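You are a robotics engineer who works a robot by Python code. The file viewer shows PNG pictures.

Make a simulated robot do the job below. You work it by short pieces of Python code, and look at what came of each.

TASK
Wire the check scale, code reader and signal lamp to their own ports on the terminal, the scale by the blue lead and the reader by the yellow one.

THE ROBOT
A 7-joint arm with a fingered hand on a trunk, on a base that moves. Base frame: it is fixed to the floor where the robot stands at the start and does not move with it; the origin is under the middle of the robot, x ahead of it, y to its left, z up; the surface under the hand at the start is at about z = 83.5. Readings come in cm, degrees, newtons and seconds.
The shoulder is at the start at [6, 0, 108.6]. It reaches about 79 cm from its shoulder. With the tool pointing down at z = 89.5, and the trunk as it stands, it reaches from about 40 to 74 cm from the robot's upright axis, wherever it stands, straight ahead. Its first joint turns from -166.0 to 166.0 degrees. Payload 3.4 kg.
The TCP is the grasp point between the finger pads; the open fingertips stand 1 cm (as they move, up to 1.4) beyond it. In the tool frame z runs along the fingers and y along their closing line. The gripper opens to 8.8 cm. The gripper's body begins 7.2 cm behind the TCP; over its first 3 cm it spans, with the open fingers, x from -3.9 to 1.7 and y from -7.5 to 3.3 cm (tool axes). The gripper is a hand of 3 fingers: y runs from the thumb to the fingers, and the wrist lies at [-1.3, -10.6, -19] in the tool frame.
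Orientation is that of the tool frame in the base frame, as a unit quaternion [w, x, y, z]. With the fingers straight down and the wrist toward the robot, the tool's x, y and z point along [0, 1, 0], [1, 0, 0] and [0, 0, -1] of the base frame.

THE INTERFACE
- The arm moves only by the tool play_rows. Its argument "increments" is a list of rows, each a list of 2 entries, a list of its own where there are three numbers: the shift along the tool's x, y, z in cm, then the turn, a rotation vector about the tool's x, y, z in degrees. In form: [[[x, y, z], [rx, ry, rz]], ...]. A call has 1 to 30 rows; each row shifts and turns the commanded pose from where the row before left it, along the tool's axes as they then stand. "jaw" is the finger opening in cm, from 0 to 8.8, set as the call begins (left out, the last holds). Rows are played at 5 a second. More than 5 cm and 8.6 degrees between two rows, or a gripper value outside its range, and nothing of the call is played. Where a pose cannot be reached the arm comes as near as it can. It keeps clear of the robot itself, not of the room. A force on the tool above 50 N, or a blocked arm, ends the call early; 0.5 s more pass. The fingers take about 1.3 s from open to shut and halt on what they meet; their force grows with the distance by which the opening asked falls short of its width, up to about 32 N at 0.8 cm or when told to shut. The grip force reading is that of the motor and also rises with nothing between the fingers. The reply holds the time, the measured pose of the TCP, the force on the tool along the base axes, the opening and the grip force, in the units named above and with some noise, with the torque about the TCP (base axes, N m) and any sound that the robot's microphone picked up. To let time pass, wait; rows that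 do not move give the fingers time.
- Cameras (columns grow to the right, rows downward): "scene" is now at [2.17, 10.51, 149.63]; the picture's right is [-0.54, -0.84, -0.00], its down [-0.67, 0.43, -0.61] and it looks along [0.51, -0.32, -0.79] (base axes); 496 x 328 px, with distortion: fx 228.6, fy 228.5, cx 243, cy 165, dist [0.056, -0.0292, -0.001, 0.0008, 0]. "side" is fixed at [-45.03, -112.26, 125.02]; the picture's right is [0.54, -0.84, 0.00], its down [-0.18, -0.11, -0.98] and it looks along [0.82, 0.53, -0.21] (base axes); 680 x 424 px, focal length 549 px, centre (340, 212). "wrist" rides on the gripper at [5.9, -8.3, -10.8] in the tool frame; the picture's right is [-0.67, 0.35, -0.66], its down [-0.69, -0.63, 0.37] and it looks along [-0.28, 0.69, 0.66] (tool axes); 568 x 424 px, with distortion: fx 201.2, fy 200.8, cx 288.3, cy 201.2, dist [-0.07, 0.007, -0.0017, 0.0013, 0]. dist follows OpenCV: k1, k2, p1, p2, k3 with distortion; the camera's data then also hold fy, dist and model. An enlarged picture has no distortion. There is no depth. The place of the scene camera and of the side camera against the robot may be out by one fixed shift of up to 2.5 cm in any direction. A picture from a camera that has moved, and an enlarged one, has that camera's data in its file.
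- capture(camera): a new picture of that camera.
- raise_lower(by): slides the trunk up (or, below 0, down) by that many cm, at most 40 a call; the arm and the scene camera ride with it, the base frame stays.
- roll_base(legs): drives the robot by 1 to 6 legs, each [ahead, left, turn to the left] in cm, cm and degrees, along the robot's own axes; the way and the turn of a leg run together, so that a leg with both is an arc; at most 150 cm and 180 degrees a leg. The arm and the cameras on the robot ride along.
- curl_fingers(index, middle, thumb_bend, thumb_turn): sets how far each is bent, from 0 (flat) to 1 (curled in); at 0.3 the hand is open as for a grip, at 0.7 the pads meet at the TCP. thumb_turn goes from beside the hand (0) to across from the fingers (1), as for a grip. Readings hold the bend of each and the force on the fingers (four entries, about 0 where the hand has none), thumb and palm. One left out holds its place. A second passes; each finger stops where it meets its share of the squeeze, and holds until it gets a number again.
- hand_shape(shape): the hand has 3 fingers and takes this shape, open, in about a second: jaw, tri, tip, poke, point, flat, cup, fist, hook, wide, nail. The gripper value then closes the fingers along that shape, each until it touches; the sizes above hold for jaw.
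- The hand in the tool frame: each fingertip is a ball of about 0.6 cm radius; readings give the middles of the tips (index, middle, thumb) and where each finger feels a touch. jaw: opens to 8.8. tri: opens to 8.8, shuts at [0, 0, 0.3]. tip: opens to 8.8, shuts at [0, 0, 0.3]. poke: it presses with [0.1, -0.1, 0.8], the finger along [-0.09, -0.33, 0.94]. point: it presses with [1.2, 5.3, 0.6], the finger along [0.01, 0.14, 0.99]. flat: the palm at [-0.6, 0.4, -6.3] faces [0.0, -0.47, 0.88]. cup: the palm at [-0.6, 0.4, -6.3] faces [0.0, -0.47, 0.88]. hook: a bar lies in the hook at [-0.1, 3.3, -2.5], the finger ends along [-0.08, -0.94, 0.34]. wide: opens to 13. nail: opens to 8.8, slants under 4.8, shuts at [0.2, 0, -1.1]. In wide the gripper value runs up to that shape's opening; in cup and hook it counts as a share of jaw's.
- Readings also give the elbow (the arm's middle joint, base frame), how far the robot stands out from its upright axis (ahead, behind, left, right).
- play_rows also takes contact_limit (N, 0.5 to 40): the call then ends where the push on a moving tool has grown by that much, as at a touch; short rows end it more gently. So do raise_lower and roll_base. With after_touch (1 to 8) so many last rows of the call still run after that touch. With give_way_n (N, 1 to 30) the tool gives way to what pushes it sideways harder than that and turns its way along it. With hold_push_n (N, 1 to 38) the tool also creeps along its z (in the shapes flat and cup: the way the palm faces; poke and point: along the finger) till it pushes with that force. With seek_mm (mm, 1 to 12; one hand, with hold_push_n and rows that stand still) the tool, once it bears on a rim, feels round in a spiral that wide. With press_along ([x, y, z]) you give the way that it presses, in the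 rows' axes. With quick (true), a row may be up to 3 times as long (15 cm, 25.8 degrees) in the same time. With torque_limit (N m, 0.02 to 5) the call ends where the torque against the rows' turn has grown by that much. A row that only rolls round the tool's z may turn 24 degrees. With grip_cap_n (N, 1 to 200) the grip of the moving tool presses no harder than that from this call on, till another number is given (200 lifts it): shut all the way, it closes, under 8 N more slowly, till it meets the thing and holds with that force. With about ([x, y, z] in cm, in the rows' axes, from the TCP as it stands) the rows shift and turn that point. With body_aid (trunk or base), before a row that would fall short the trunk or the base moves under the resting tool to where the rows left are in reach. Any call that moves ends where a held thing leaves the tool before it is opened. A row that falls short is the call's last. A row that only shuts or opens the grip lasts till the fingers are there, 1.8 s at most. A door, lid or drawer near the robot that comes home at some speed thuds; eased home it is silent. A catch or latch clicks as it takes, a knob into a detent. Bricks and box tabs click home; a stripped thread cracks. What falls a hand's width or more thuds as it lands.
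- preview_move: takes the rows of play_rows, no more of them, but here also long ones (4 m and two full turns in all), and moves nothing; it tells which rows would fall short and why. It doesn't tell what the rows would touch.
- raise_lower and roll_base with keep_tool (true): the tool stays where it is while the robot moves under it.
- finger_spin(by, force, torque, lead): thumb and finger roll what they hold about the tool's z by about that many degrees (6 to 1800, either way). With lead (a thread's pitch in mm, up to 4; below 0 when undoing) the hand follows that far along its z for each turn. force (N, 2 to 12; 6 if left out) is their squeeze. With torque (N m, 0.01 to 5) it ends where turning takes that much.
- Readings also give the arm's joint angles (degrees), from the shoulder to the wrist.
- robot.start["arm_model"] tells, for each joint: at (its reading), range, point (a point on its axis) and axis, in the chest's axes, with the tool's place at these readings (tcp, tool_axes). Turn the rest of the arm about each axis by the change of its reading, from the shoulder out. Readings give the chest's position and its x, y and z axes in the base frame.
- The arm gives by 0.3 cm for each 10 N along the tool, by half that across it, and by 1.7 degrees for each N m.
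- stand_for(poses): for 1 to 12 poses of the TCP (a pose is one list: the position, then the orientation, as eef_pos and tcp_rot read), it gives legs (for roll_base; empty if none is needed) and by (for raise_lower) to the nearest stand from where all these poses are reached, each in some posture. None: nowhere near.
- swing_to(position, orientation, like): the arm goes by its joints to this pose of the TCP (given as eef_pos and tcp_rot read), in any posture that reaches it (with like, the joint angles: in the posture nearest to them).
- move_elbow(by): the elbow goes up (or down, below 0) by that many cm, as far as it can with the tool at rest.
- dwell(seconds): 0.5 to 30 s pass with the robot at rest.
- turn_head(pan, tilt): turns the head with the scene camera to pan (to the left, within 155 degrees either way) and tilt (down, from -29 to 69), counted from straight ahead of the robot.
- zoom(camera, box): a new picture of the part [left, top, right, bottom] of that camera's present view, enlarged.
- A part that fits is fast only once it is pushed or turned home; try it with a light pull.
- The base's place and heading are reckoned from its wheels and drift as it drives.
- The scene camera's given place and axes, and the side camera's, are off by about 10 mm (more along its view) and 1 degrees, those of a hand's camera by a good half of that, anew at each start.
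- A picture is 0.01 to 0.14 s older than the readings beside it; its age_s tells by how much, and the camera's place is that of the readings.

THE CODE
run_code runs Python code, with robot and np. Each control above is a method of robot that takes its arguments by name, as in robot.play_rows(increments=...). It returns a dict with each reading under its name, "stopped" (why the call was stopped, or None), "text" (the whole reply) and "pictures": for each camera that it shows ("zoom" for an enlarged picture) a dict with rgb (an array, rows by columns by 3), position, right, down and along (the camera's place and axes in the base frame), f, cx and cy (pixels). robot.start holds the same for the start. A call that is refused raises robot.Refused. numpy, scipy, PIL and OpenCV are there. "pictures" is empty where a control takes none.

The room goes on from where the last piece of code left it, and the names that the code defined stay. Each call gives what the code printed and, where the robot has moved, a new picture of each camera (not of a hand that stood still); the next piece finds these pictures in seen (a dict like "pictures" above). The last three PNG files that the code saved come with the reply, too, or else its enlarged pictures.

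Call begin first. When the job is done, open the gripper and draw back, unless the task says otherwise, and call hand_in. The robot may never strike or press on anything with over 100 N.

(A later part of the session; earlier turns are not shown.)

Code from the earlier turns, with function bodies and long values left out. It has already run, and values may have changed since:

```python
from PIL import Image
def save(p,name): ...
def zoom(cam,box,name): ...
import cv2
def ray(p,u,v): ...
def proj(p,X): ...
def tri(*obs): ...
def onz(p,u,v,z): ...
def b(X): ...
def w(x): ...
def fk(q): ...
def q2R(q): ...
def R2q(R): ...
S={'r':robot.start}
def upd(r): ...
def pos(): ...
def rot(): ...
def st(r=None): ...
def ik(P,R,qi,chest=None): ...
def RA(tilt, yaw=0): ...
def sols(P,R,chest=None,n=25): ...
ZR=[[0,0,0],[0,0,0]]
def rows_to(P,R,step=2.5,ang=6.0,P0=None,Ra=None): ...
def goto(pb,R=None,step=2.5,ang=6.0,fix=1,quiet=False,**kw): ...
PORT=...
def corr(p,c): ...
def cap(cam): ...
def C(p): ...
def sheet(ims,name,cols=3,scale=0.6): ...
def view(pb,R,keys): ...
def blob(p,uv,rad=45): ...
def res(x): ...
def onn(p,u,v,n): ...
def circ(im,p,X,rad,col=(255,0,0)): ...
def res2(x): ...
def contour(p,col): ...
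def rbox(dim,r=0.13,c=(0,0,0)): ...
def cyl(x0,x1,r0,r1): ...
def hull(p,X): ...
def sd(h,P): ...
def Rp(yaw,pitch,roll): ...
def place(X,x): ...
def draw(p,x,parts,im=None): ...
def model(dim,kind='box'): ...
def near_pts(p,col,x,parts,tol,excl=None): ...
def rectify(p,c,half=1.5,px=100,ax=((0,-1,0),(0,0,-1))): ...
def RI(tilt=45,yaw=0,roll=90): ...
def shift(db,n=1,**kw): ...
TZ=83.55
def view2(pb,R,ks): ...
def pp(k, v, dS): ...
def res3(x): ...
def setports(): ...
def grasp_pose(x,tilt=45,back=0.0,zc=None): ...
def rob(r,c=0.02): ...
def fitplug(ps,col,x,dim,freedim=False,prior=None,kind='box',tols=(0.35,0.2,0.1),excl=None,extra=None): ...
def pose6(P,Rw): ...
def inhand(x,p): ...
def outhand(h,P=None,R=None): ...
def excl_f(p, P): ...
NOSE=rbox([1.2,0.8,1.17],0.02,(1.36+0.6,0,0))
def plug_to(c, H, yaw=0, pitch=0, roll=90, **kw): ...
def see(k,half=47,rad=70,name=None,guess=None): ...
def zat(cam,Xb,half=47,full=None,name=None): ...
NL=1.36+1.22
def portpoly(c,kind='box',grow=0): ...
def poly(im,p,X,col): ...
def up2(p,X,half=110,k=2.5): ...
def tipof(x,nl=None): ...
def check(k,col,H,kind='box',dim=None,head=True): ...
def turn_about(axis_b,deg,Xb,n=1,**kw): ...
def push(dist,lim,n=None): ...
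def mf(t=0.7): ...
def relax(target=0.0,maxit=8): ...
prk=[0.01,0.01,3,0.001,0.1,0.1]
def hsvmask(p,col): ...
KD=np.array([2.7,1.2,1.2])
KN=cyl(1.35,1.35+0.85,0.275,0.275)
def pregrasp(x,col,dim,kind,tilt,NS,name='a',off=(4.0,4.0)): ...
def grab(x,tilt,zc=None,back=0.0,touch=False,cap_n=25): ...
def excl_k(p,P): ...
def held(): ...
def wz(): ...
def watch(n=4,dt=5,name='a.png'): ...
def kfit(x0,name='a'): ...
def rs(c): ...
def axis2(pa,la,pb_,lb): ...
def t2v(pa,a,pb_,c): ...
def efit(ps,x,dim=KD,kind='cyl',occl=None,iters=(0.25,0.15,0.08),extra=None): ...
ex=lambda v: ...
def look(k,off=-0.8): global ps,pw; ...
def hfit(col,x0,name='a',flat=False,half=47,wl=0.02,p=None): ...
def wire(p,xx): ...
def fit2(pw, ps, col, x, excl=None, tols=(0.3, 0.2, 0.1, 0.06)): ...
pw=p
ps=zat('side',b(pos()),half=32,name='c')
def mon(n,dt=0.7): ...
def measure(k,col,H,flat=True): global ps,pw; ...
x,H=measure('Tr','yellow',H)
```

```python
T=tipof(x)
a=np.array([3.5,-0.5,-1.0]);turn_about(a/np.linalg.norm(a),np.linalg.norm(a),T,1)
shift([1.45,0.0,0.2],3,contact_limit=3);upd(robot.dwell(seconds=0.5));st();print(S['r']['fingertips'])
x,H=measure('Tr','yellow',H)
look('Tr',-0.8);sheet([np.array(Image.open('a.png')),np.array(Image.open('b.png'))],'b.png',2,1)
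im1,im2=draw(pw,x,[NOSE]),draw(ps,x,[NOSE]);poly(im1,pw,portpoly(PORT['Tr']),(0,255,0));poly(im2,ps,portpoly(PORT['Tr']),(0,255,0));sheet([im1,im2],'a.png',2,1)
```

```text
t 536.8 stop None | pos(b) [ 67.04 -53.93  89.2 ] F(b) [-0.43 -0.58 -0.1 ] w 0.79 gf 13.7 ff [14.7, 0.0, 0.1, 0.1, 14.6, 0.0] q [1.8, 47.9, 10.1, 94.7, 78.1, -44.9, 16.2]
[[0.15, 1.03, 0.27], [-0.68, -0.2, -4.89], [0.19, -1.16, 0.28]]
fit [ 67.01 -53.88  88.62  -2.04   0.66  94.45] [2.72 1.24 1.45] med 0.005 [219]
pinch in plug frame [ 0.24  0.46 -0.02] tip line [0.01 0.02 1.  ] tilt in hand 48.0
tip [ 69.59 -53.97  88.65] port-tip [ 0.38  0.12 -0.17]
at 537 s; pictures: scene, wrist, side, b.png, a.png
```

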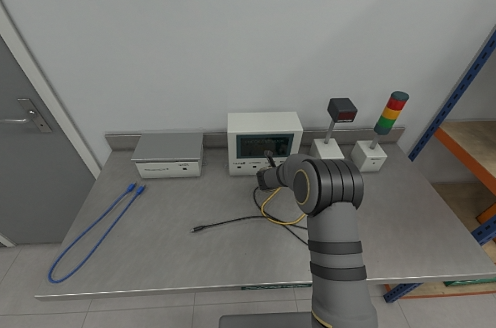

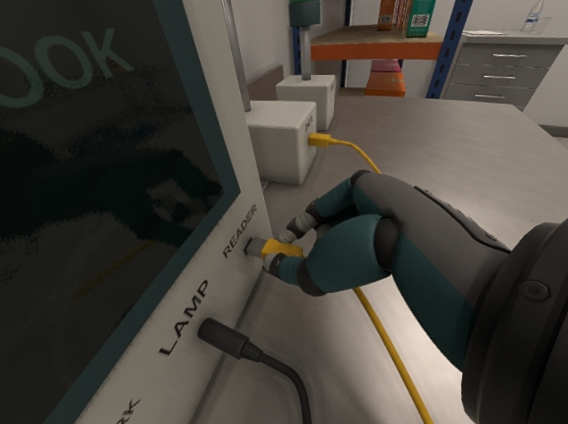

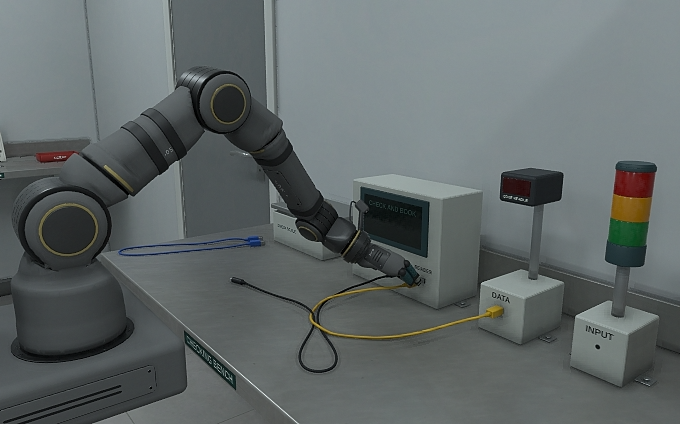

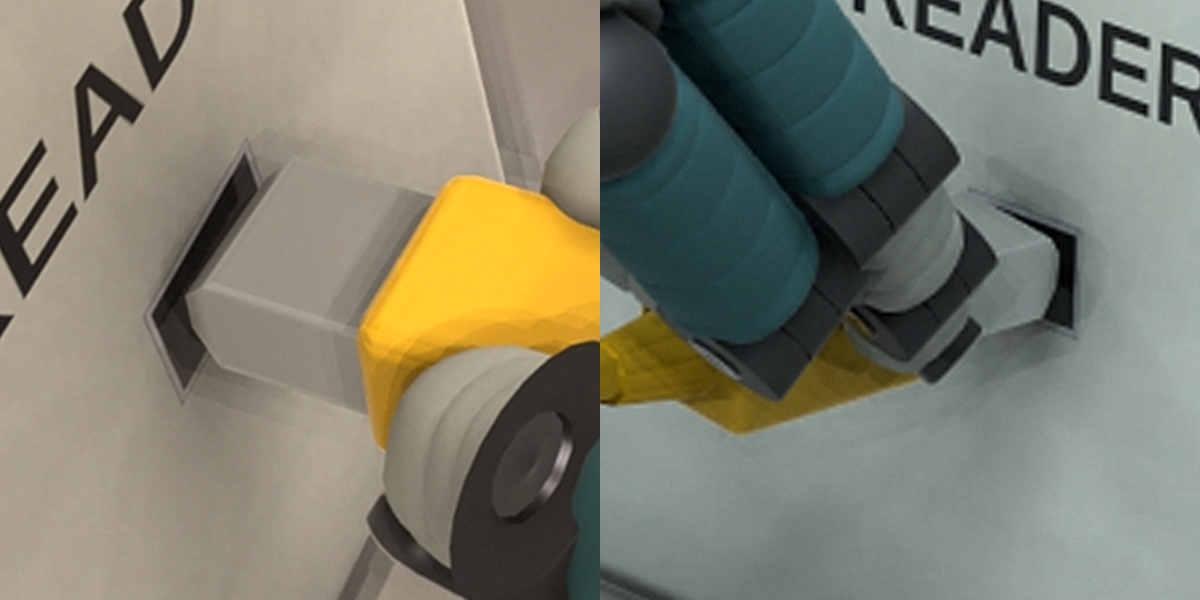

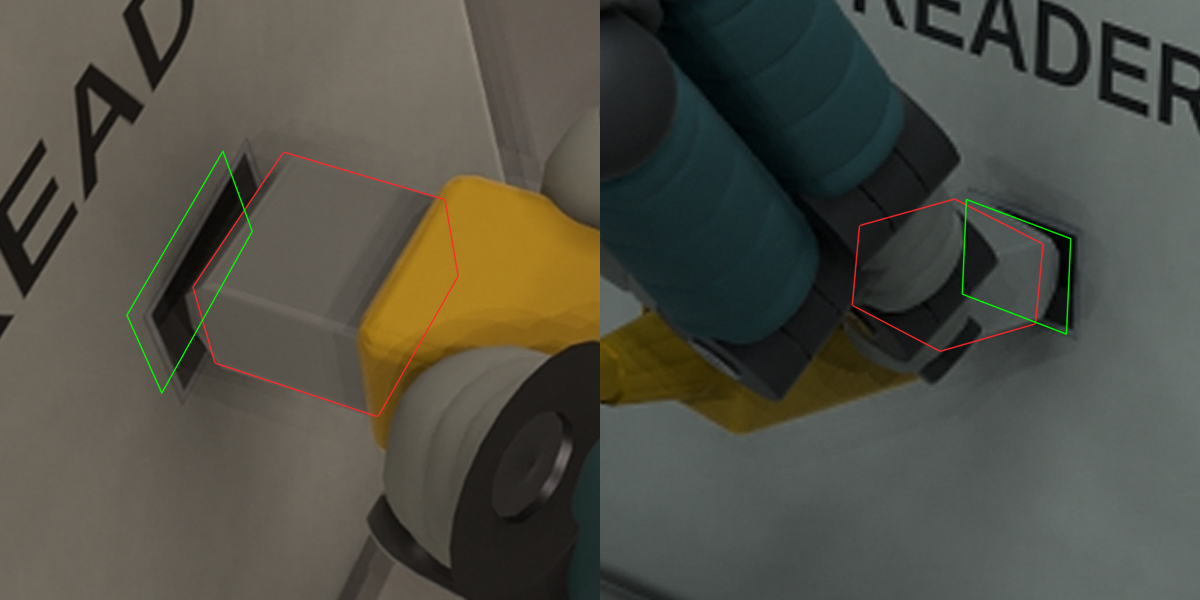

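```python
ps['cam']='side'
nr,_=t2v(pw,(293,160),ps,(449,236));nl,_=t2v(pw,(197,289),ps,(357,193));qr,_=t2v(pw,(247,153),ps,(476,236));ql,_=t2v(pw,(153,316),ps,(371,195))
print(nr,nl,qr,ql,(qr+ql-nr-nl)/2,nr-nl,qr-ql)
```

```text
[ 69.51 -54.58  89.03] [ 69.56 -53.42  89.13] [ 69.87 -54.59  88.96] [ 69.86 -53.27  88.98] [ 0.33  0.07 -0.11] [-0.05 -1.16 -0.1 ] [ 0.01 -1.31 -0.02]
at 537 s; pictures: none, as the robot has not moved
```

```python
R=rot();ab=(R.T@(w(tipof(x))-pos())).tolist()
upd(robot.play_rows(increments=[[(R.T@w([0,0.06,-0.15])).tolist(),(R.T@w([-2.8,0,0.5])).tolist()]],about=ab))
r=shift([0.9,0,0],8,contact_limit=5);st();print(r['fingertips'])
look('Tr',-0.8)
```

```text
t 539.8 stop None | pos(b) [ 67.65 -53.92  89.02] F(b) [-4.29 -0.48  1.1 ] w 0.71 gf 13.6 ff [14.9, 0.0, 0.1, 0.0, 14.2, 0.0] q [0.7, 50.0, 9.5, 92.1, 77.8, -46.6, 14.5]
[[0.15, 1.03, 0.27], [-0.68, -0.2, -4.89], [-0.05, -1.22, 0.33]]
at 540 s; pictures: scene, wrist, side, a.png, b.png
```

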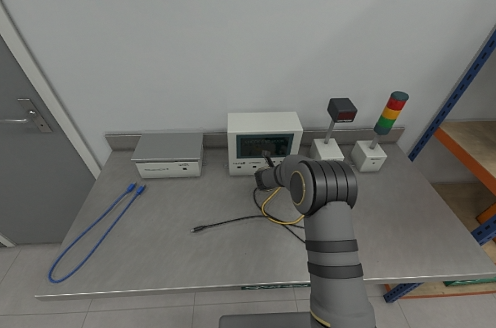

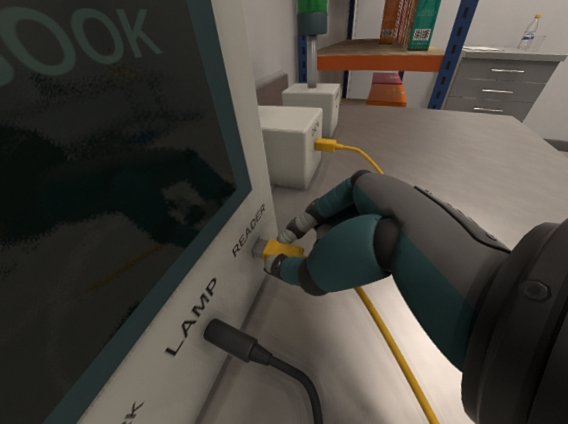

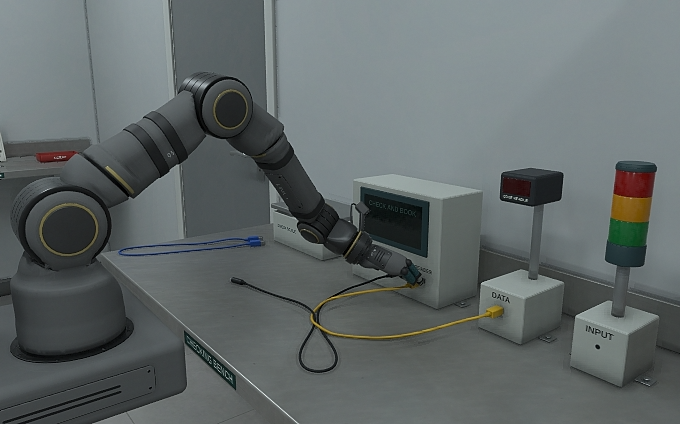

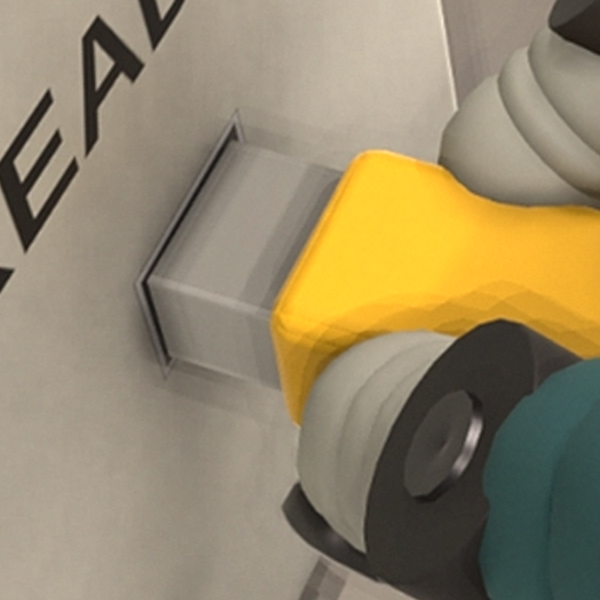

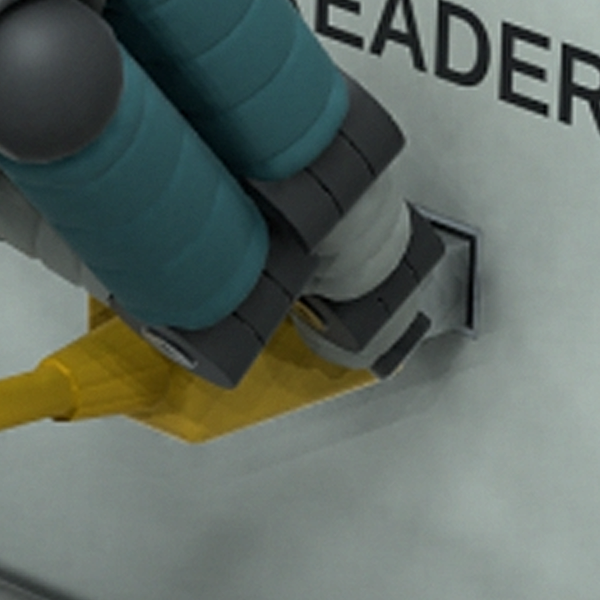

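```python
def seat(maxf=19,steps=9,step=0.2,**kw):
    snapped=False
    for i in range(steps):
        f=b(S['r']['ft_force'])
        r=shift([step,np.clip(f[1]*0.025,-0.07,0.07),np.clip(f[2]*0.025,-0.07,0.07)],2,**kw);f=b(r['ft_force'])
        h=[l for l in r['text'].split('\n') if 'heard' in l]
        print(r['t'],b(pos()),'F',f,r['gripper_force'],r['fingertips'][0],r['fingertips'][2],h,r['stopped'])
        if r['stopped']: break
        if snapped and f[0]<-9: break
        if h: snapped=True
        if snapped and f[0]<-12: break
        if f[0]<-maxf: break
    return snapped
seat(grip_cap_n=18)
look('Tr',-0.8)
```

```text
540.7 [ 67.93 -53.83  89.03] F [-4.12 -0.95  2.  ] 18.2 [-0.03, 1.01, 0.37] [-0.09, -1.14, 0.16] [] None
541.6 [ 67.94 -53.94  89.12] F [-6.86 -1.62  1.  ] 18.1 [-0.03, 1.01, 0.37] [-0.09, -1.14, 0.16] [] None
542.0 [ 68.03 -54.04  89.07] F [-6.94 -0.8   0.6 ] 17.8 [-0.03, 1.01, 0.37] [-0.09, -1.14, 0.16] [] None
542.9 [ 68.15 -53.92  89.05] F [-11.37  -0.59   2.  ] 17.4 [-0.03, 1.01, 0.37] [-0.09, -1.14, 0.16] [] None
543.4 [ 68.29 -53.98  89.28] F [-14.71   0.12   1.2 ] 17.3 [-0.03, 1.01, 0.37] [-0.09, -1.14, 0.16] [] None
544.2 [ 68.43 -54.07  89.26] F [-16.85   0.74   0.7 ] 18.2 [-0.03, 1.01, 0.37] [-0.11, -1.14, 0.18] [] None
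544.8 [ 68.58 -53.95  89.18] F [-17.56   0.37  -1.6 ] 18.2 [-0.03, 1.01, 0.37] [-0.11, -1.14, 0.18] [] None
545.6 [ 68.77 -53.94  89.17] F [-17.08   1.4    1.  ] 17.4 [-0.03, 1.01, 0.37] [-0.11, -1.14, 0.18] [] None
546.2 [ 68.94 -53.97  89.2 ] F [-16.6    0.93  -0.1 ] 18.1 [-0.03, 1.01, 0.37] [-0.02, -1.06, 0.22] ['heard: snap'] None
at 546 s; pictures: scene, wrist, side, a.png, b.png
```

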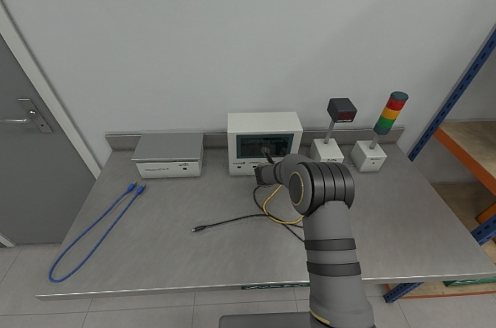

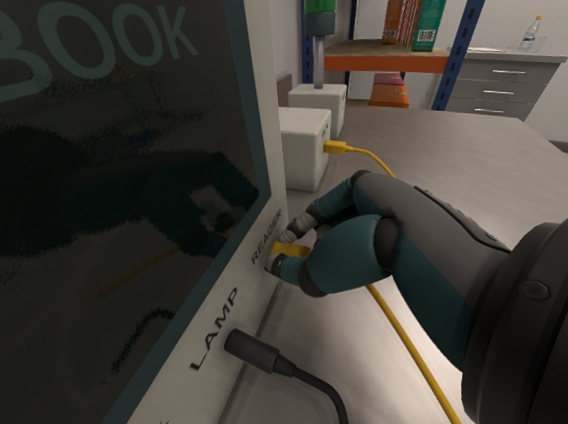

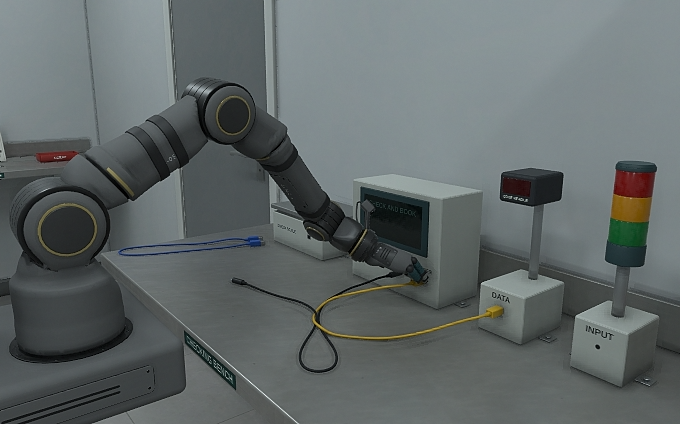

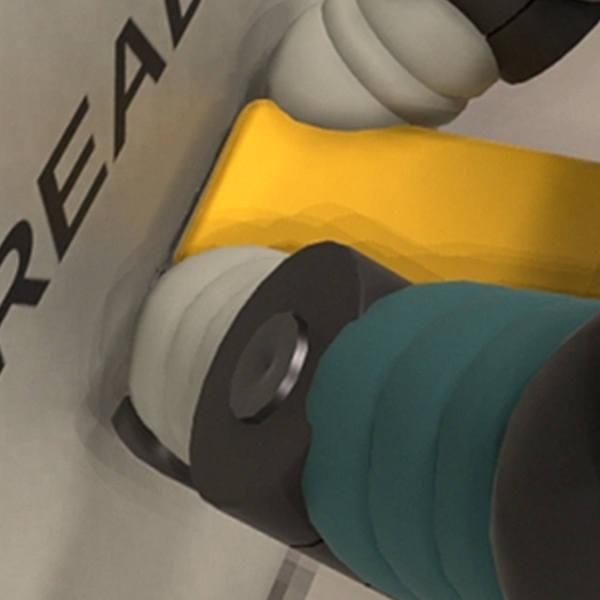

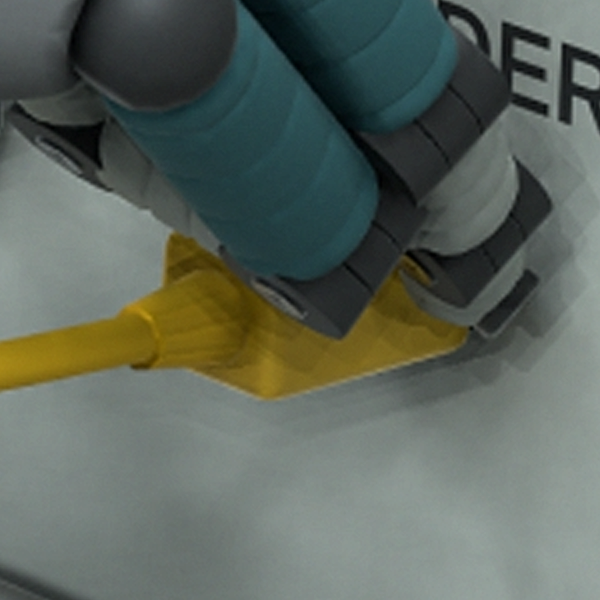

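```python
shift([-0.5,0,0],3);st()
upd(robot.play_rows(increments=[ZR]*4,jaw=2.3));st()
def retest(k,R,col=None,capn=14,back=1.65,pushn=0.4,pulln=0.3):
    c=PORT[k]-[back,0,0.03];g=b(w(c)-R@[0,0,0.3])
    goto(g,R,step=0.4,contact_limit=3)
    r=upd(robot.play_rows(increments=[ZR]*8,jaw=0,grip_cap_n=capn));st()
    r=shift([pushn,0,0],4,contact_limit=11);f1=mf(0.5);print('push',f1,[l for l in r['text'].split('\n') if 'heard' in l])
    im1=zat('wrist',PORT[k]-[0.8,0,0])['rgb']
    shift([f1[0]*0.035-0.14,0,0],4);f2=mf(0.5);print('pull',f2)
    if f2[0]<1.8: shift([-0.12,0,0],2);print('pull',mf(0.5))
    im2=zat('wrist',PORT[k]-[0.8,0,0])['rgb']
    shift([0.3,0,0],3);f3=mf(0.5);print('push',f3);shift([min(0,f3[0]*0.03),0,0],1)
    upd(robot.play_rows(increments=[ZR]*4,jaw=2.3));st()
    sheet([np.clip(i*1.5,0,255).astype(np.uint8) for i in(im1,im2)],'c.png',2,1)
retest('Tr',rot())
shift([-1,0,2.5],3);shift([-4,-1,3],3);upd(robot.dwell(seconds=0.5))
zat('side',PORT['Tr']+[-2,3,0],half=40,name='a');zat('wrist',PORT['Tr']+[-1,2,0],half=60,name='b')
```

```text
t 547.1 stop None | pos(b) [ 68.9  -53.95  89.17] F(b) [-9.05  0.04  0.5 ] w 0.77 gf 17.8 ff [18.1, 0.0, 0.0, 0.0, 19.0, 0.1] q [0.8, 52.0, 9.8, 87.9, 79.7, -46.3, 11.2]
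t 550.1 stop None | pos(b) [ 68.92 -53.83  89.11] F(b) [0.21 0.61 0.5 ] w 2.28 gf 0.0 ff [0.1, 0.0, 0.0, 0.1, 0.1, 0.0] q [0.8, 51.7, 9.7, 88.5, 79.2, -46.3, 12.0]
t 552.0 stop None | pos(b) [ 68.06 -53.82  88.68] F(b) [ 0.57 -0.11  0.7 ] w 2.28 gf 0.1 ff [0.1, 0.0, 0.0, 0.0, 0.1, 0.1] q [0.5, 51.1, 9.4, 90.7, 77.9, -46.5, 14.2]
t 554.4 stop None | pos(b) [ 68.   -53.87  88.65] F(b) [ 1.44 -0.76  0.4 ] w 0.91 gf 14.2 ff [13.7, 0.0, 0.1, 0.0, 12.4, 0.1] q [0.5, 51.2, 9.4, 90.8, 77.8, -46.5, 14.3]
push [-5.38 -1.16  0.73] []
pull [-1.52 -1.56  0.03]
pull [ 0.74 -1.56 -0.18]
push [-4.23 -1.17  0.3 ]
t 563.1 stop None | pos(b) [ 68.16 -53.85  88.63] F(b) [ 0.33  0.55 -0.7 ] w 2.59 gf 0.0 ff [0.0, 0.1, 0.0, 0.0, 0.0, 0.0] q [0.5, 51.3, 9.4, 90.5, 77.9, -46.4, 14.1]
at 566 s; pictures: scene, wrist, side, c.png, a.png, b.png
```

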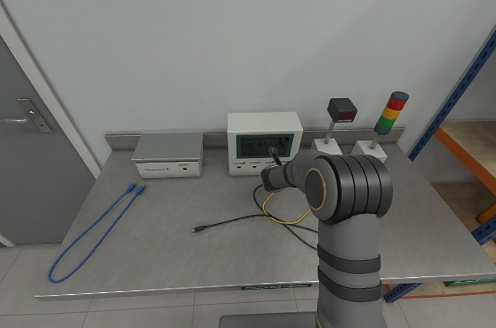

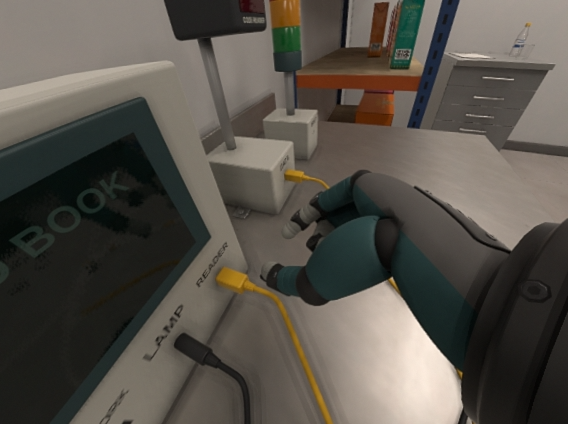

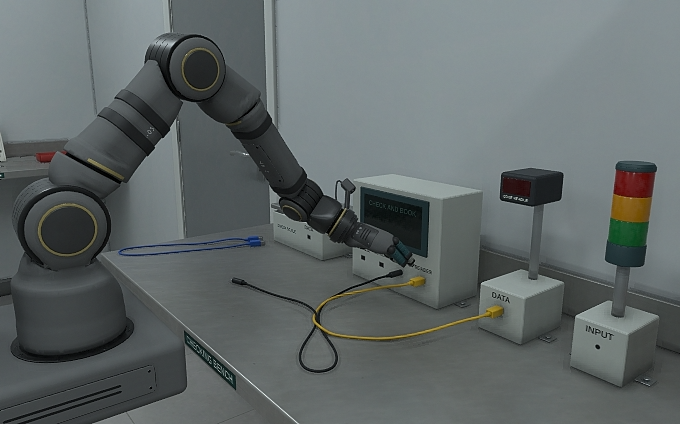

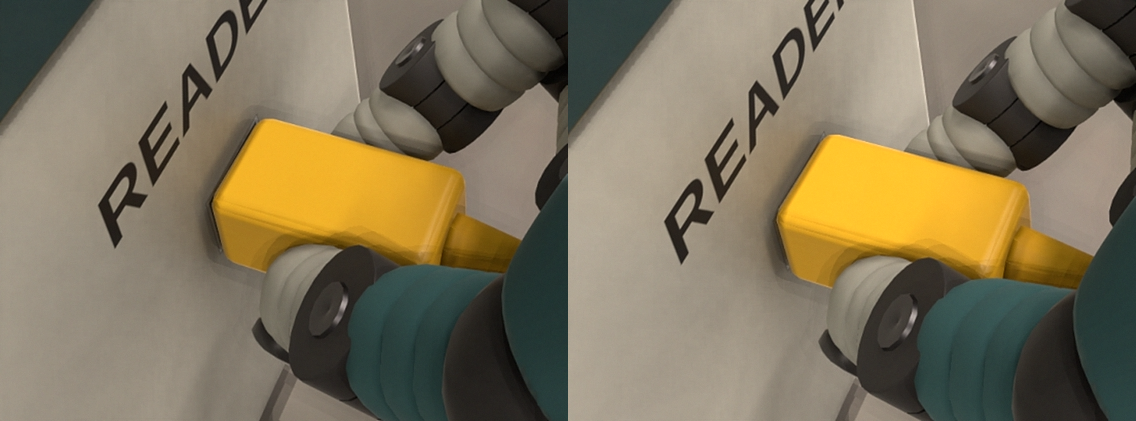

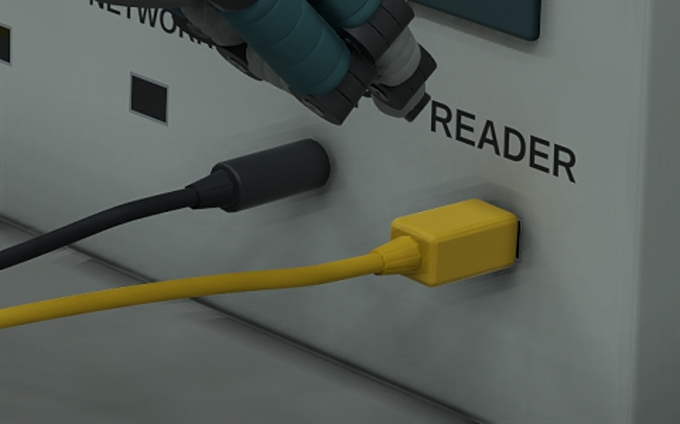

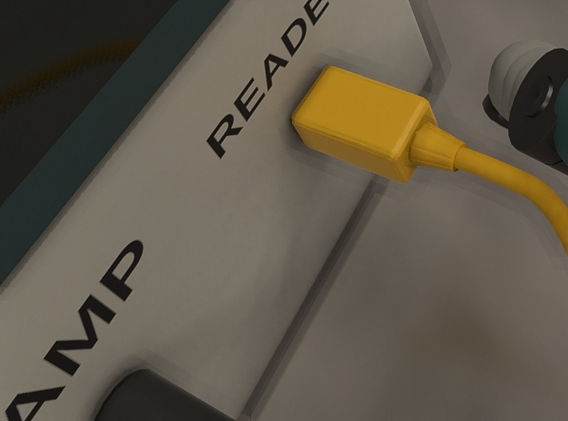

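```python
goto([54,-50,99],RA(45,25),fix=0)
r=upd(robot.roll_base(legs=[[-6,0,0]],keep_tool=True));st();print(b(r['chest position']))
goto([48,-40,98],RA(45,80),fix=0);upd(robot.dwell(seconds=0.5))
zat('side',[48,-42,84],half=60,name='b')
zat('wrist',[47,-36,84],half=150,name='a')
```

```text
t 567.4 stop None | pos(b) [ 53.93 -50.08  98.98] F(b) [-0.21 -0.29 -0.1 ] w 2.59 gf 0.1 ff [0.0, 0.0, 0.0, 0.0, 0.0, 0.1] q [6.7, 6.0, 10.8, 136.6, 55.7, -26.2, 20.3]
t 569.4 stop None | pos(b) [ 53.93 -50.06  98.93] F(b) [-0.4   0.81 -0.7 ] w 2.59 gf 0.0 ff [0.0, 0.1, 0.0, 0.1, 0.0, 0.1] q [5.4, 16.6, 9.2, 122.2, 62.4, -24.8, 11.3]
[ -3.32 -47.92 108.59]
t 571.9 stop None | pos(b) [ 47.8  -40.02  98.16] F(b) [ 0.03 -0.09 -0.5 ] w 2.59 gf 0.1 ff [0.1, 0.0, 0.1, 0.0, 0.0, 0.1] q [71.8, 41.9, 73.3, 125.4, -66.7, -1.3, 73.0]
at 572 s; pictures: scene, wrist, side, b.png, a.png
```

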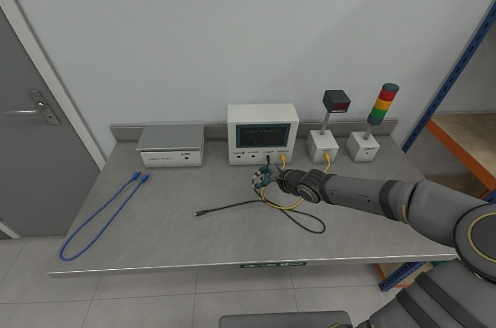

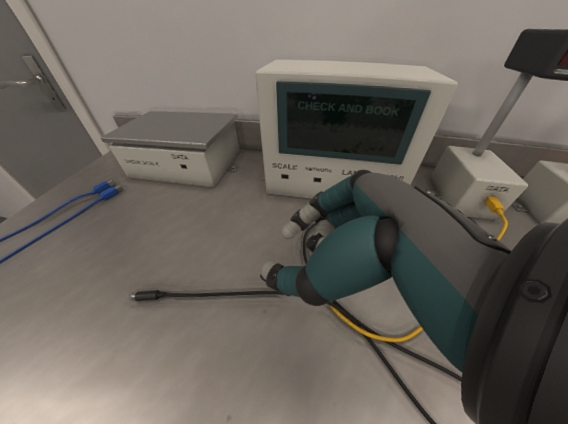

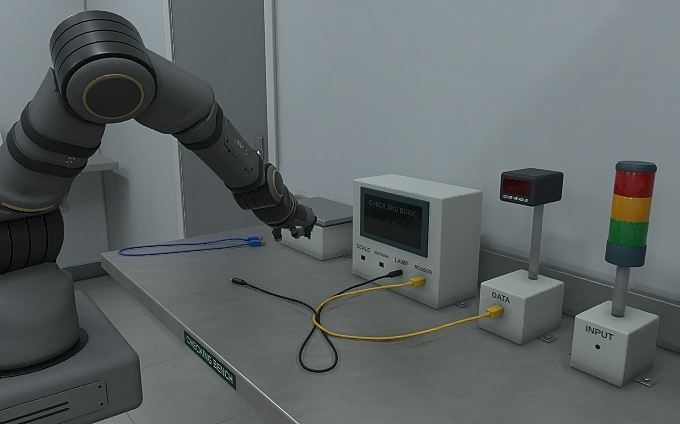

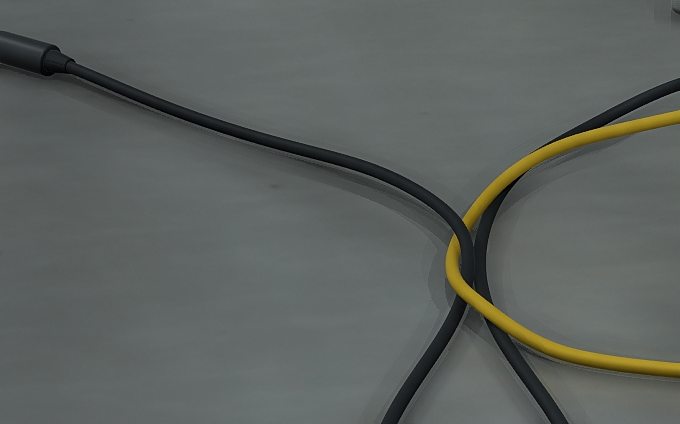

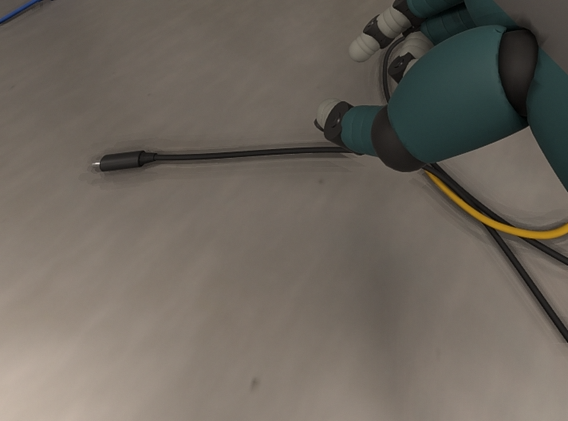

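```python
goto([50,-46,99],RA(50,40),fix=0)
r=upd(robot.roll_base(legs=[[5,-16,0]]));st();print(b(r['chest position']))
goto([58,-84,93],RA(55,25),fix=0);upd(robot.dwell(seconds=0.5))
SEEN=[];o1=see('L',rad=120)
ps=zat('side',PORT['L'],half=32);bb=blob(ps,proj(C(ps),w(PORT['L']))[0],60);print(bb[:3],b(tri(o1,(C(ps),*bb[1]))[0]))
goto([61,-88,90],RA(55,0),fix=0);upd(robot.dwell(seconds=0.5))
o2=see('L',rad=120);print(b(tri(o1,o2)[0]),b(tri(o2,(C(ps),*bb[1]))[0]))
sheet(SEEN,'a.png',2,0.7)
```

```text
t 574.3 stop None | pos(b) [ 50.16 -45.88  98.95] F(b) [ 0.02  0.54 -0.4 ] w 2.59 gf 0.0 ff [0.0, 0.1, 0.0, 0.0, 0.0, 0.0] q [29.0, 12.1, 31.4, 134.5, 19.4, -25.8, 43.5]
t 576.0 stop None | pos(b) [ 54.94 -62.28  98.91] F(b) [ 0.15 -1.01  0.9 ] w 2.59 gf 0.0 ff [0.1, 0.0, 0.0, 0.0, 0.0, 0.0] q [29.0, 12.1, 31.4, 134.5, 19.4, -25.8, 43.4]
[  1.73 -64.21 108.62]
t 578.5 stop None | pos(b) [ 58.1  -83.91  93.  ] F(b) [ 0.39 -0.5  -0.1 ] w 2.59 gf 0.1 ff [0.0, 0.0, 0.1, 0.0, 0.0, 0.0] q [49.7, 36.4, 23.8, 117.1, -9.7, -31.6, 57.0]
L on z [ 69.97 -89.04  88.52] on n [ 70.06 -89.09  88.44]
(np.float64(3.2902326687612358), array([336.18, 210.74]), np.int32(1700)) [ 69.74 -88.94  88.68]
t 580.5 stop None | pos(b) [ 61.   -88.2   89.96] F(b) [-0.07  0.19 -0.1 ] w 2.59 gf 0.0 ff [0.1, 0.0, 0.0, 0.0, 0.0, 0.1] q [29.1, 45.1, 11.8, 105.2, 37.2, -39.7, 39.2]
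L on z [ 69.83 -89.14  88.52] on n [ 70.06 -89.28  88.31]
[ 68.59 -88.39  89.63] [ 69.59 -89.    88.73]
at 581 s; pictures: scene, wrist, side, a.png
```

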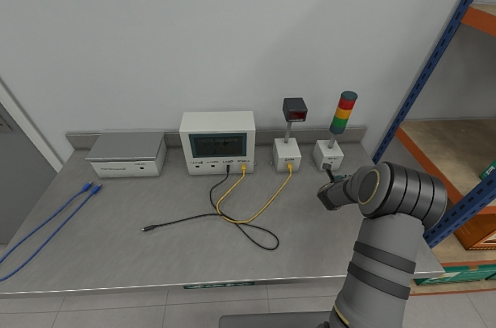

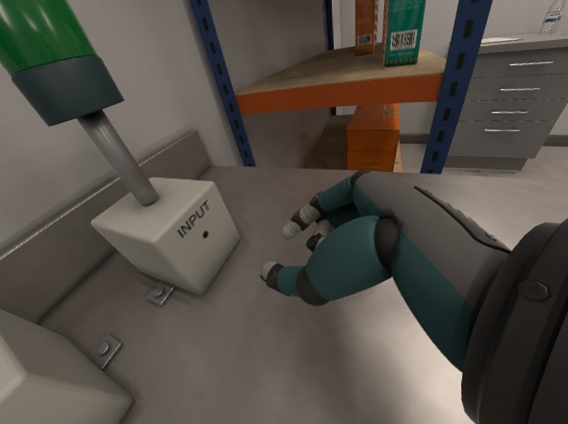

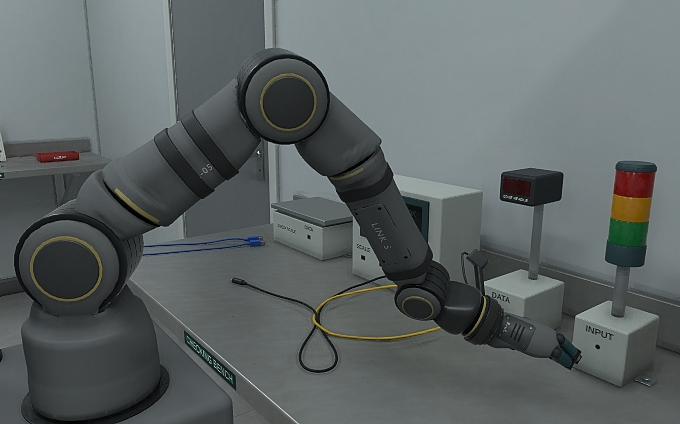

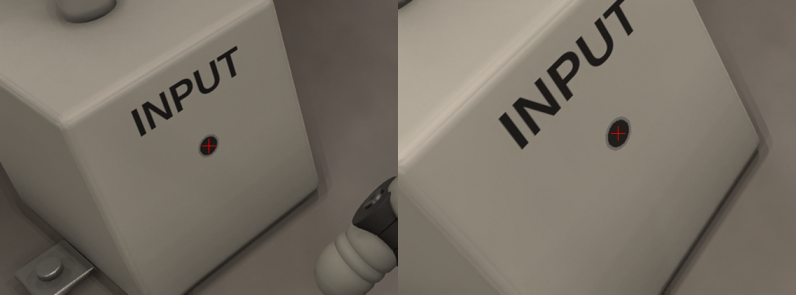

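```python
PORT['L']=np.array([69.9,-89.08,88.5])
upd(robot.play_rows(increments=[ZR]*2,jaw=2.4,grip_cap_n=8))
for pb,R in [([55,-78,97],RA(55,5)),([54,-55,98],RA(55,30)),([50,-38,96],RA(55,75)),([47,-31,92],RA(55,95))]: goto(pb,R,fix=0)
upd(robot.dwell(seconds=0.5))
p=zat('wrist',[46,-24,84.1],half=60,name='b')
m=hsvmask(p,'black');m[:,400:]=0;dt=cv2.distanceTransform(m,cv2.DIST_L2,5);v,u=np.where(dt>0.75*dt.max());c=b(onz(C(p),u.mean(),v.mean(),TZ+0.6));print(c)
xk1,_=fitplug([p],'black',[*c,100,0,0],KD,False,kind='cyl',prior=prk,tols=(0.5,0.3,0.15,0.08))
Image.fromarray(draw(p,xk1,model(KD,'cyl')+[KN])).save('a.png')
```

```text
t 583.4 stop None | pos(b) [ 54.78 -77.97  97.03] F(b) [-0.29  0.21  0.5 ] w 2.57 gf 0.0 ff [0.0, 0.0, 0.0, 0.1, 0.1, 0.0] q [24.2, 20.0, 17.1, 130.8, 45.3, -41.8, 38.5]
t 585.9 stop None | pos(b) [ 54.12 -54.91  97.94] F(b) [0.05 0.44 0.6 ] w 2.57 gf 0.1 ff [0.1, 0.0, 0.0, 0.0, 0.0, 0.0] q [9.2, 18.1, 32.0, 134.0, 50.8, -45.9, 34.0]
t 588.1 stop None | pos(b) [ 50.02 -38.03  95.84] F(b) [-0.67  0.4   0.4 ] w 2.58 gf 0.1 ff [0.1, 0.1, 0.0, 0.0, 0.0, 0.1] q [12.3, 28.2, 40.5, 129.3, 1.5, -32.8, 46.1]
t 589.5 stop None | pos(b) [ 46.77 -31.16  92.05] F(b) [-0.33  0.62  0.5 ] w 2.58 gf 0.1 ff [0.0, 0.0, 0.0, 0.0, 0.1, 0.0] q [11.8, 44.8, 44.0, 120.1, -20.7, -28.2, 45.3]
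[ 46.6  -21.97  84.15]
fit [ 46.58 -21.86  84.15 107.32   0.01  -0.  ] [2.7 1.2 1.2] med 0.009 [166]
at 590 s; pictures: scene, wrist, side, b.png, a.png
```

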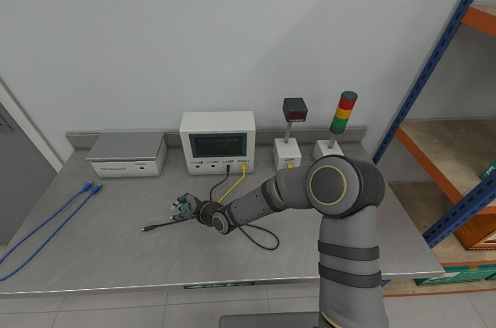

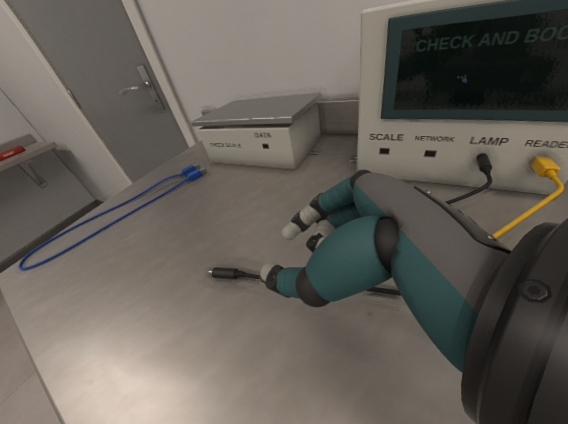

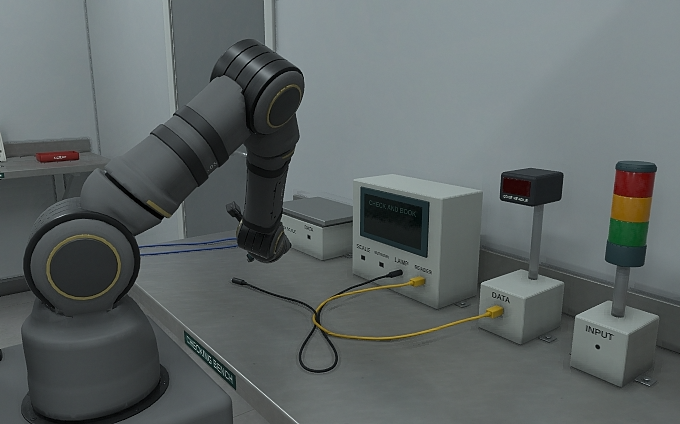

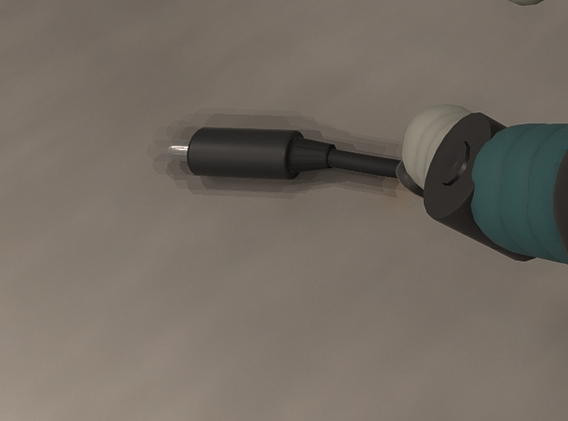

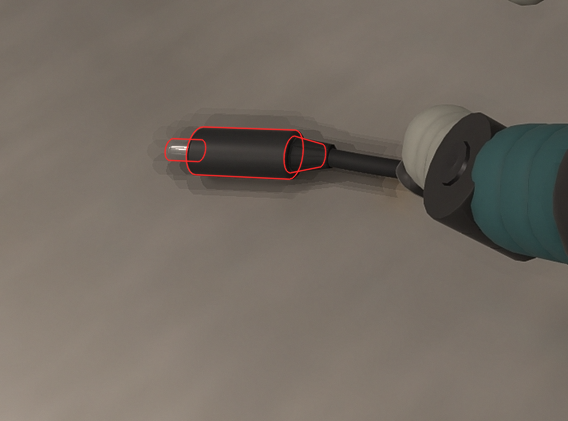

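```python
def kgrab(x,t=57,back=0.1):
    g,R=grasp_pose(x,t,back)
    goto(g+[0,0,1.8],R,step=1.5,fix=0)
    goto(g+[0,0,0.2],R,step=0.4,contact_limit=2.5,fix=1)
    r=shift([0,0,-0.8],10,contact_limit=3.5);st();print(r.get('touch'))
    zat('wrist',x[:3],name='c')
    r=upd(robot.play_rows(increments=[ZR]*8,jaw=0,grip_cap_n=8));st();print(r['fingertips'],r.get('touch'))
def path(wps,step=2.0,ang=6.5,tail=[]):
    P0,Ra=pos(),rot();rows=[]
    for pb,R in wps:
        rows+=rows_to(w(pb),R,step,ang,P0=P0,Ra=Ra);P0,Ra=w(pb),R
    rows+=tail
    for i in range(0,len(rows),15):
        r=upd(robot.play_rows(increments=rows[i:i+15]));st()
        if r['stopped']: print(r['text']);return False
    return True
xk1=pregrasp(xk1,'black',KD,'cyl',57,KN,off=(5,3.5))
kgrab(xk1)
ok=path([([47,-22.2,86],RA(57,104)),([49,-23,88],RA(55,92)),([55,-28,91],RA(52,55)),([58,-37,92],RA(52,15)),([57,-47,92],RA(52,-20)),([55,-58,90.5],RA(52,-50)),([54,-68,87.5],RA(55,-60))])
zat('wrist',b(pos()),name='a');zat('side',[50,-55,85],half=90,name='b')
```

```text
t 591.1 stop None | pos(b) [ 48.31 -26.73  90.98] F(b) [ 0.38 -0.18  0.  ] w 2.58 gf 0.0 ff [0.0, 0.0, 0.0, 0.1, 0.1, 0.0] q [16.1, 64.0, 54.6, 103.6, -45.0, -12.5, 48.9]
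t 591.9 stop None | pos(b) [ 48.11 -26.84  88.14] F(b) [-1.1  -0.18  0.2 ] w 2.58 gf 0.1 ff [0.0, 0.0, 0.0, 0.0, 0.1, 0.0] q [14.7, 67.8, 51.9, 102.6, -45.8, -15.2, 47.1]
fit [ 46.6  -21.87  84.15 107.35  -0.     0.01] [2.7 1.2 1.2] med 0.008 [244]
fit [ 46.6  -21.88  84.15 107.45   0.02   0.03] [2.7 1.2 1.2] med 0.009 [245]
fit [ 46.6  -21.87  84.15 107.31  -0.01   0.02] [2.7 1.2 1.2] med 0.007 [241]
t 593.8 stop None | pos(b) [ 46.61 -22.11  86.24] F(b) [-0.05  0.73 -0.5 ] w 2.58 gf 0.0 ff [0.0, 0.0, 0.0, 0.0, 0.0, 0.0] q [2.8, 69.0, 46.6, 97.4, -37.2, -19.7, 44.3]
t 596.2 stop None | pos(b) [ 46.75 -22.11  84.88] F(b) [ 0.56  0.52 -0.5 ] w 2.58 gf 0.0 ff [0.0, 0.0, 0.1, 0.0, 0.0, 0.1] q [2.7, 71.9, 46.2, 95.5, -38.9, -19.9, 44.0]
t 598.4 stop stopped in row 8: the force on the tool changed by as much as was asked; the commanded pose now lies on the row's line, as far along as the tool got | pos(b) [ 46.9  -22.26  84.37] F(b) [ 0.83 -0.23  1.3 ] w 2.57 gf 0.0 ff [0.8, 0.0, 0.1, 0.0, 0.5, 0.0] q [2.5, 72.7, 46.1, 95.0, -39.3, -20.0, 43.9]
[[-0.45, 1.88, 0.94], None, [-0.48, -2.01, 0.86]]
t 600.1 stop None | pos(b) [ 46.9  -22.23  84.37] F(b) [-0.7   0.17  1.2 ] w 0.67 gf 3.7 ff [3.1, 0.0, 0.0, 0.1, 4.0, 0.0] q [2.5, 72.7, 46.2, 94.9, -39.3, -20.0, 43.9]
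[[0.13, 0.72, 0.41], [-0.7, -0.31, -4.54], [0.0, -1.34, 0.29]] [[0.13, 0.3, 0.46], None, [-0.11, -1.02, 0.51]]
t 603.6 stop None | pos(b) [ 57.32 -35.62  91.94] F(b) [ 0.09  0.35 -0.3 ] w 0.89 gf 3.5 ff [2.8, 0.0, 0.1, 0.0, 2.8, 0.0] q [-30.2, 51.7, 22.9, 88.2, 84.2, -67.1, 14.4]
t 607.2 stop None | pos(b) [ 54.46 -61.21  89.88] F(b) [ 0.4   0.36 -0.7 ] w 0.89 gf 4.2 ff [2.7, 0.0, 0.0, 0.0, 2.6, 0.0] q [-15.7, 64.7, 18.2, 66.5, 118.5, -100.4, 30.1]
t 608.6 stop None | pos(b) [ 53.61 -68.03  87.67] F(b) [-0.87  0.64 -1.4 ] w 0.9 gf 3.9 ff [2.5, 0.0, 0.1, 0.1, 2.6, 0.0] q [-9.7, 65.6, 15.3, 69.8, 118.7, -96.9, 34.0]
at 609 s; pictures: scene, wrist, side, c.png, a.png, b.png
```

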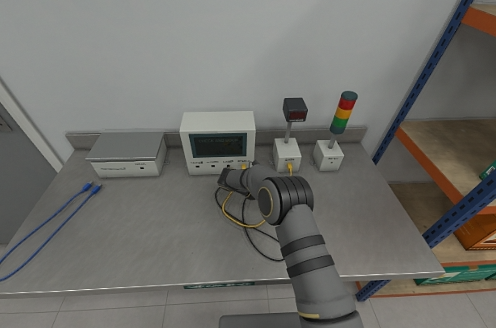

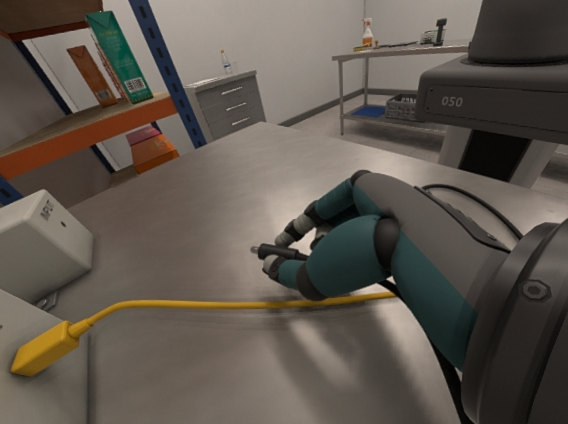

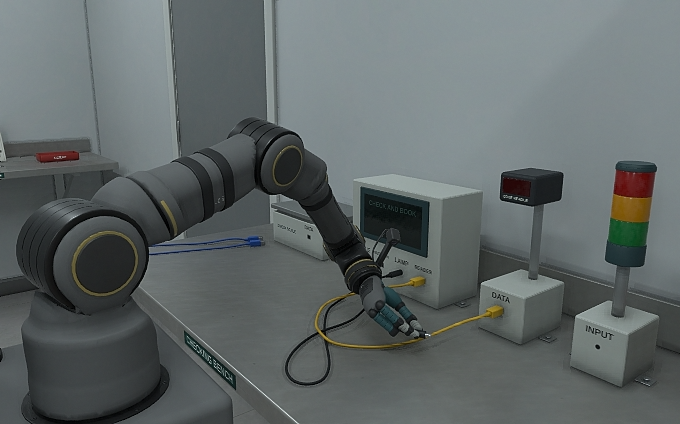

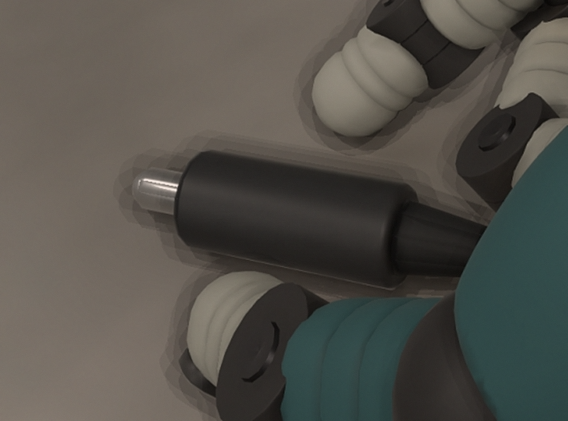

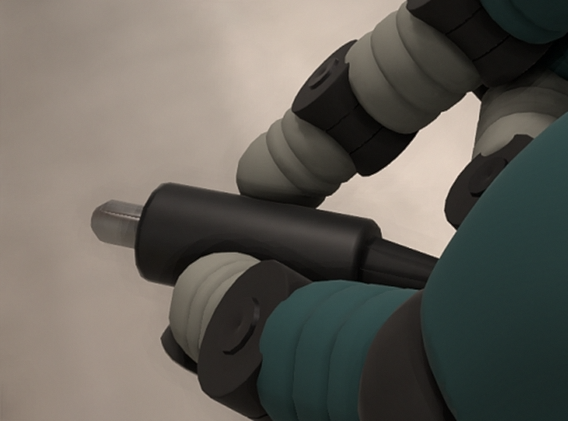

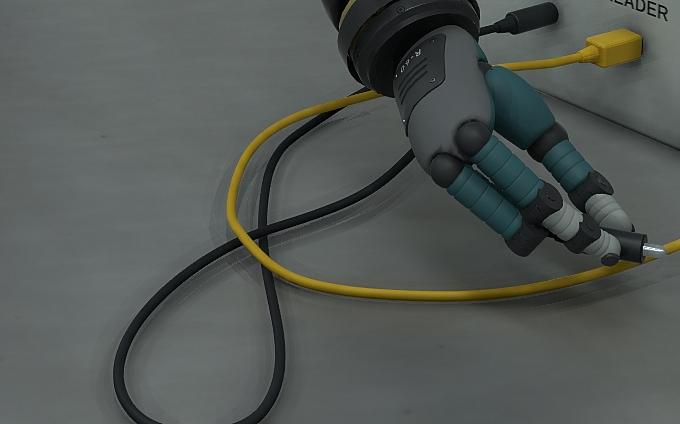

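```python
ok=path([([52,-74,85.7],RA(56,-66)),([52,-86,85.4],RA(56,-68)),([55,-94,85.3],RA(56,-50)),([60,-93,85.2],RA(56,-22)),([63,-91,85.0],RA(56,-12))],step=2.2,ang=7)
if ok: shift([0,0,-0.6],3,contact_limit=2);st()
upd(robot.play_rows(increments=[ZR]*4,jaw=2.4));shift([-0.5,0,2.5],3)
goto([57,-89,89],RA(56,-10),fix=0);upd(robot.dwell(seconds=0.5))
pw=zat('wrist',[63,-91,84.2],half=60,name='a');zat('side',[54,-70,85],half=130,name='b')
```

```text
t 612.2 stop None | pos(b) [ 57.57 -93.45  85.18] F(b) [ 0.56  0.52 -0.1 ] w 0.74 gf 3.7 ff [2.7, 0.0, 0.0, 0.0, 2.9, 0.1] q [12.8, 59.4, -0.8, 86.9, 85.5, -53.5, 29.3]
t 613.5 stop None | pos(b) [ 63.   -91.02  84.91] F(b) [ 0.44  0.26 -0.4 ] w 0.65 gf 3.7 ff [2.8, 0.0, 0.1, 0.0, 2.9, 0.0] q [12.9, 59.0, -4.5, 89.0, 57.4, -38.7, 40.5]
t 615.6 stop stopped in row 3: the force on the tool changed by as much as was asked; the commanded pose now lies on the row's line, as far along as the tool got | pos(b) [ 63.06 -90.93  84.46] F(b) [-0.12 -1.43  1.8 ] w 0.64 gf 4.1 ff [3.7, 0.0, 0.0, 0.1, 3.0, 0.1] q [12.9, 60.0, -4.4, 88.5, 56.9, -39.0, 41.2]
t 620.4 stop None | pos(b) [ 56.94 -89.12  89.01] F(b) [-0.07  0.19  0.  ] w 2.2 gf 0.1 ff [0.1, 0.1, 0.0, 0.0, 0.0, 0.0] q [13.5, 43.1, -4.3, 111.4, 46.8, -41.9, 49.9]
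at 621 s; pictures: scene, wrist, side, a.png, b.png
```

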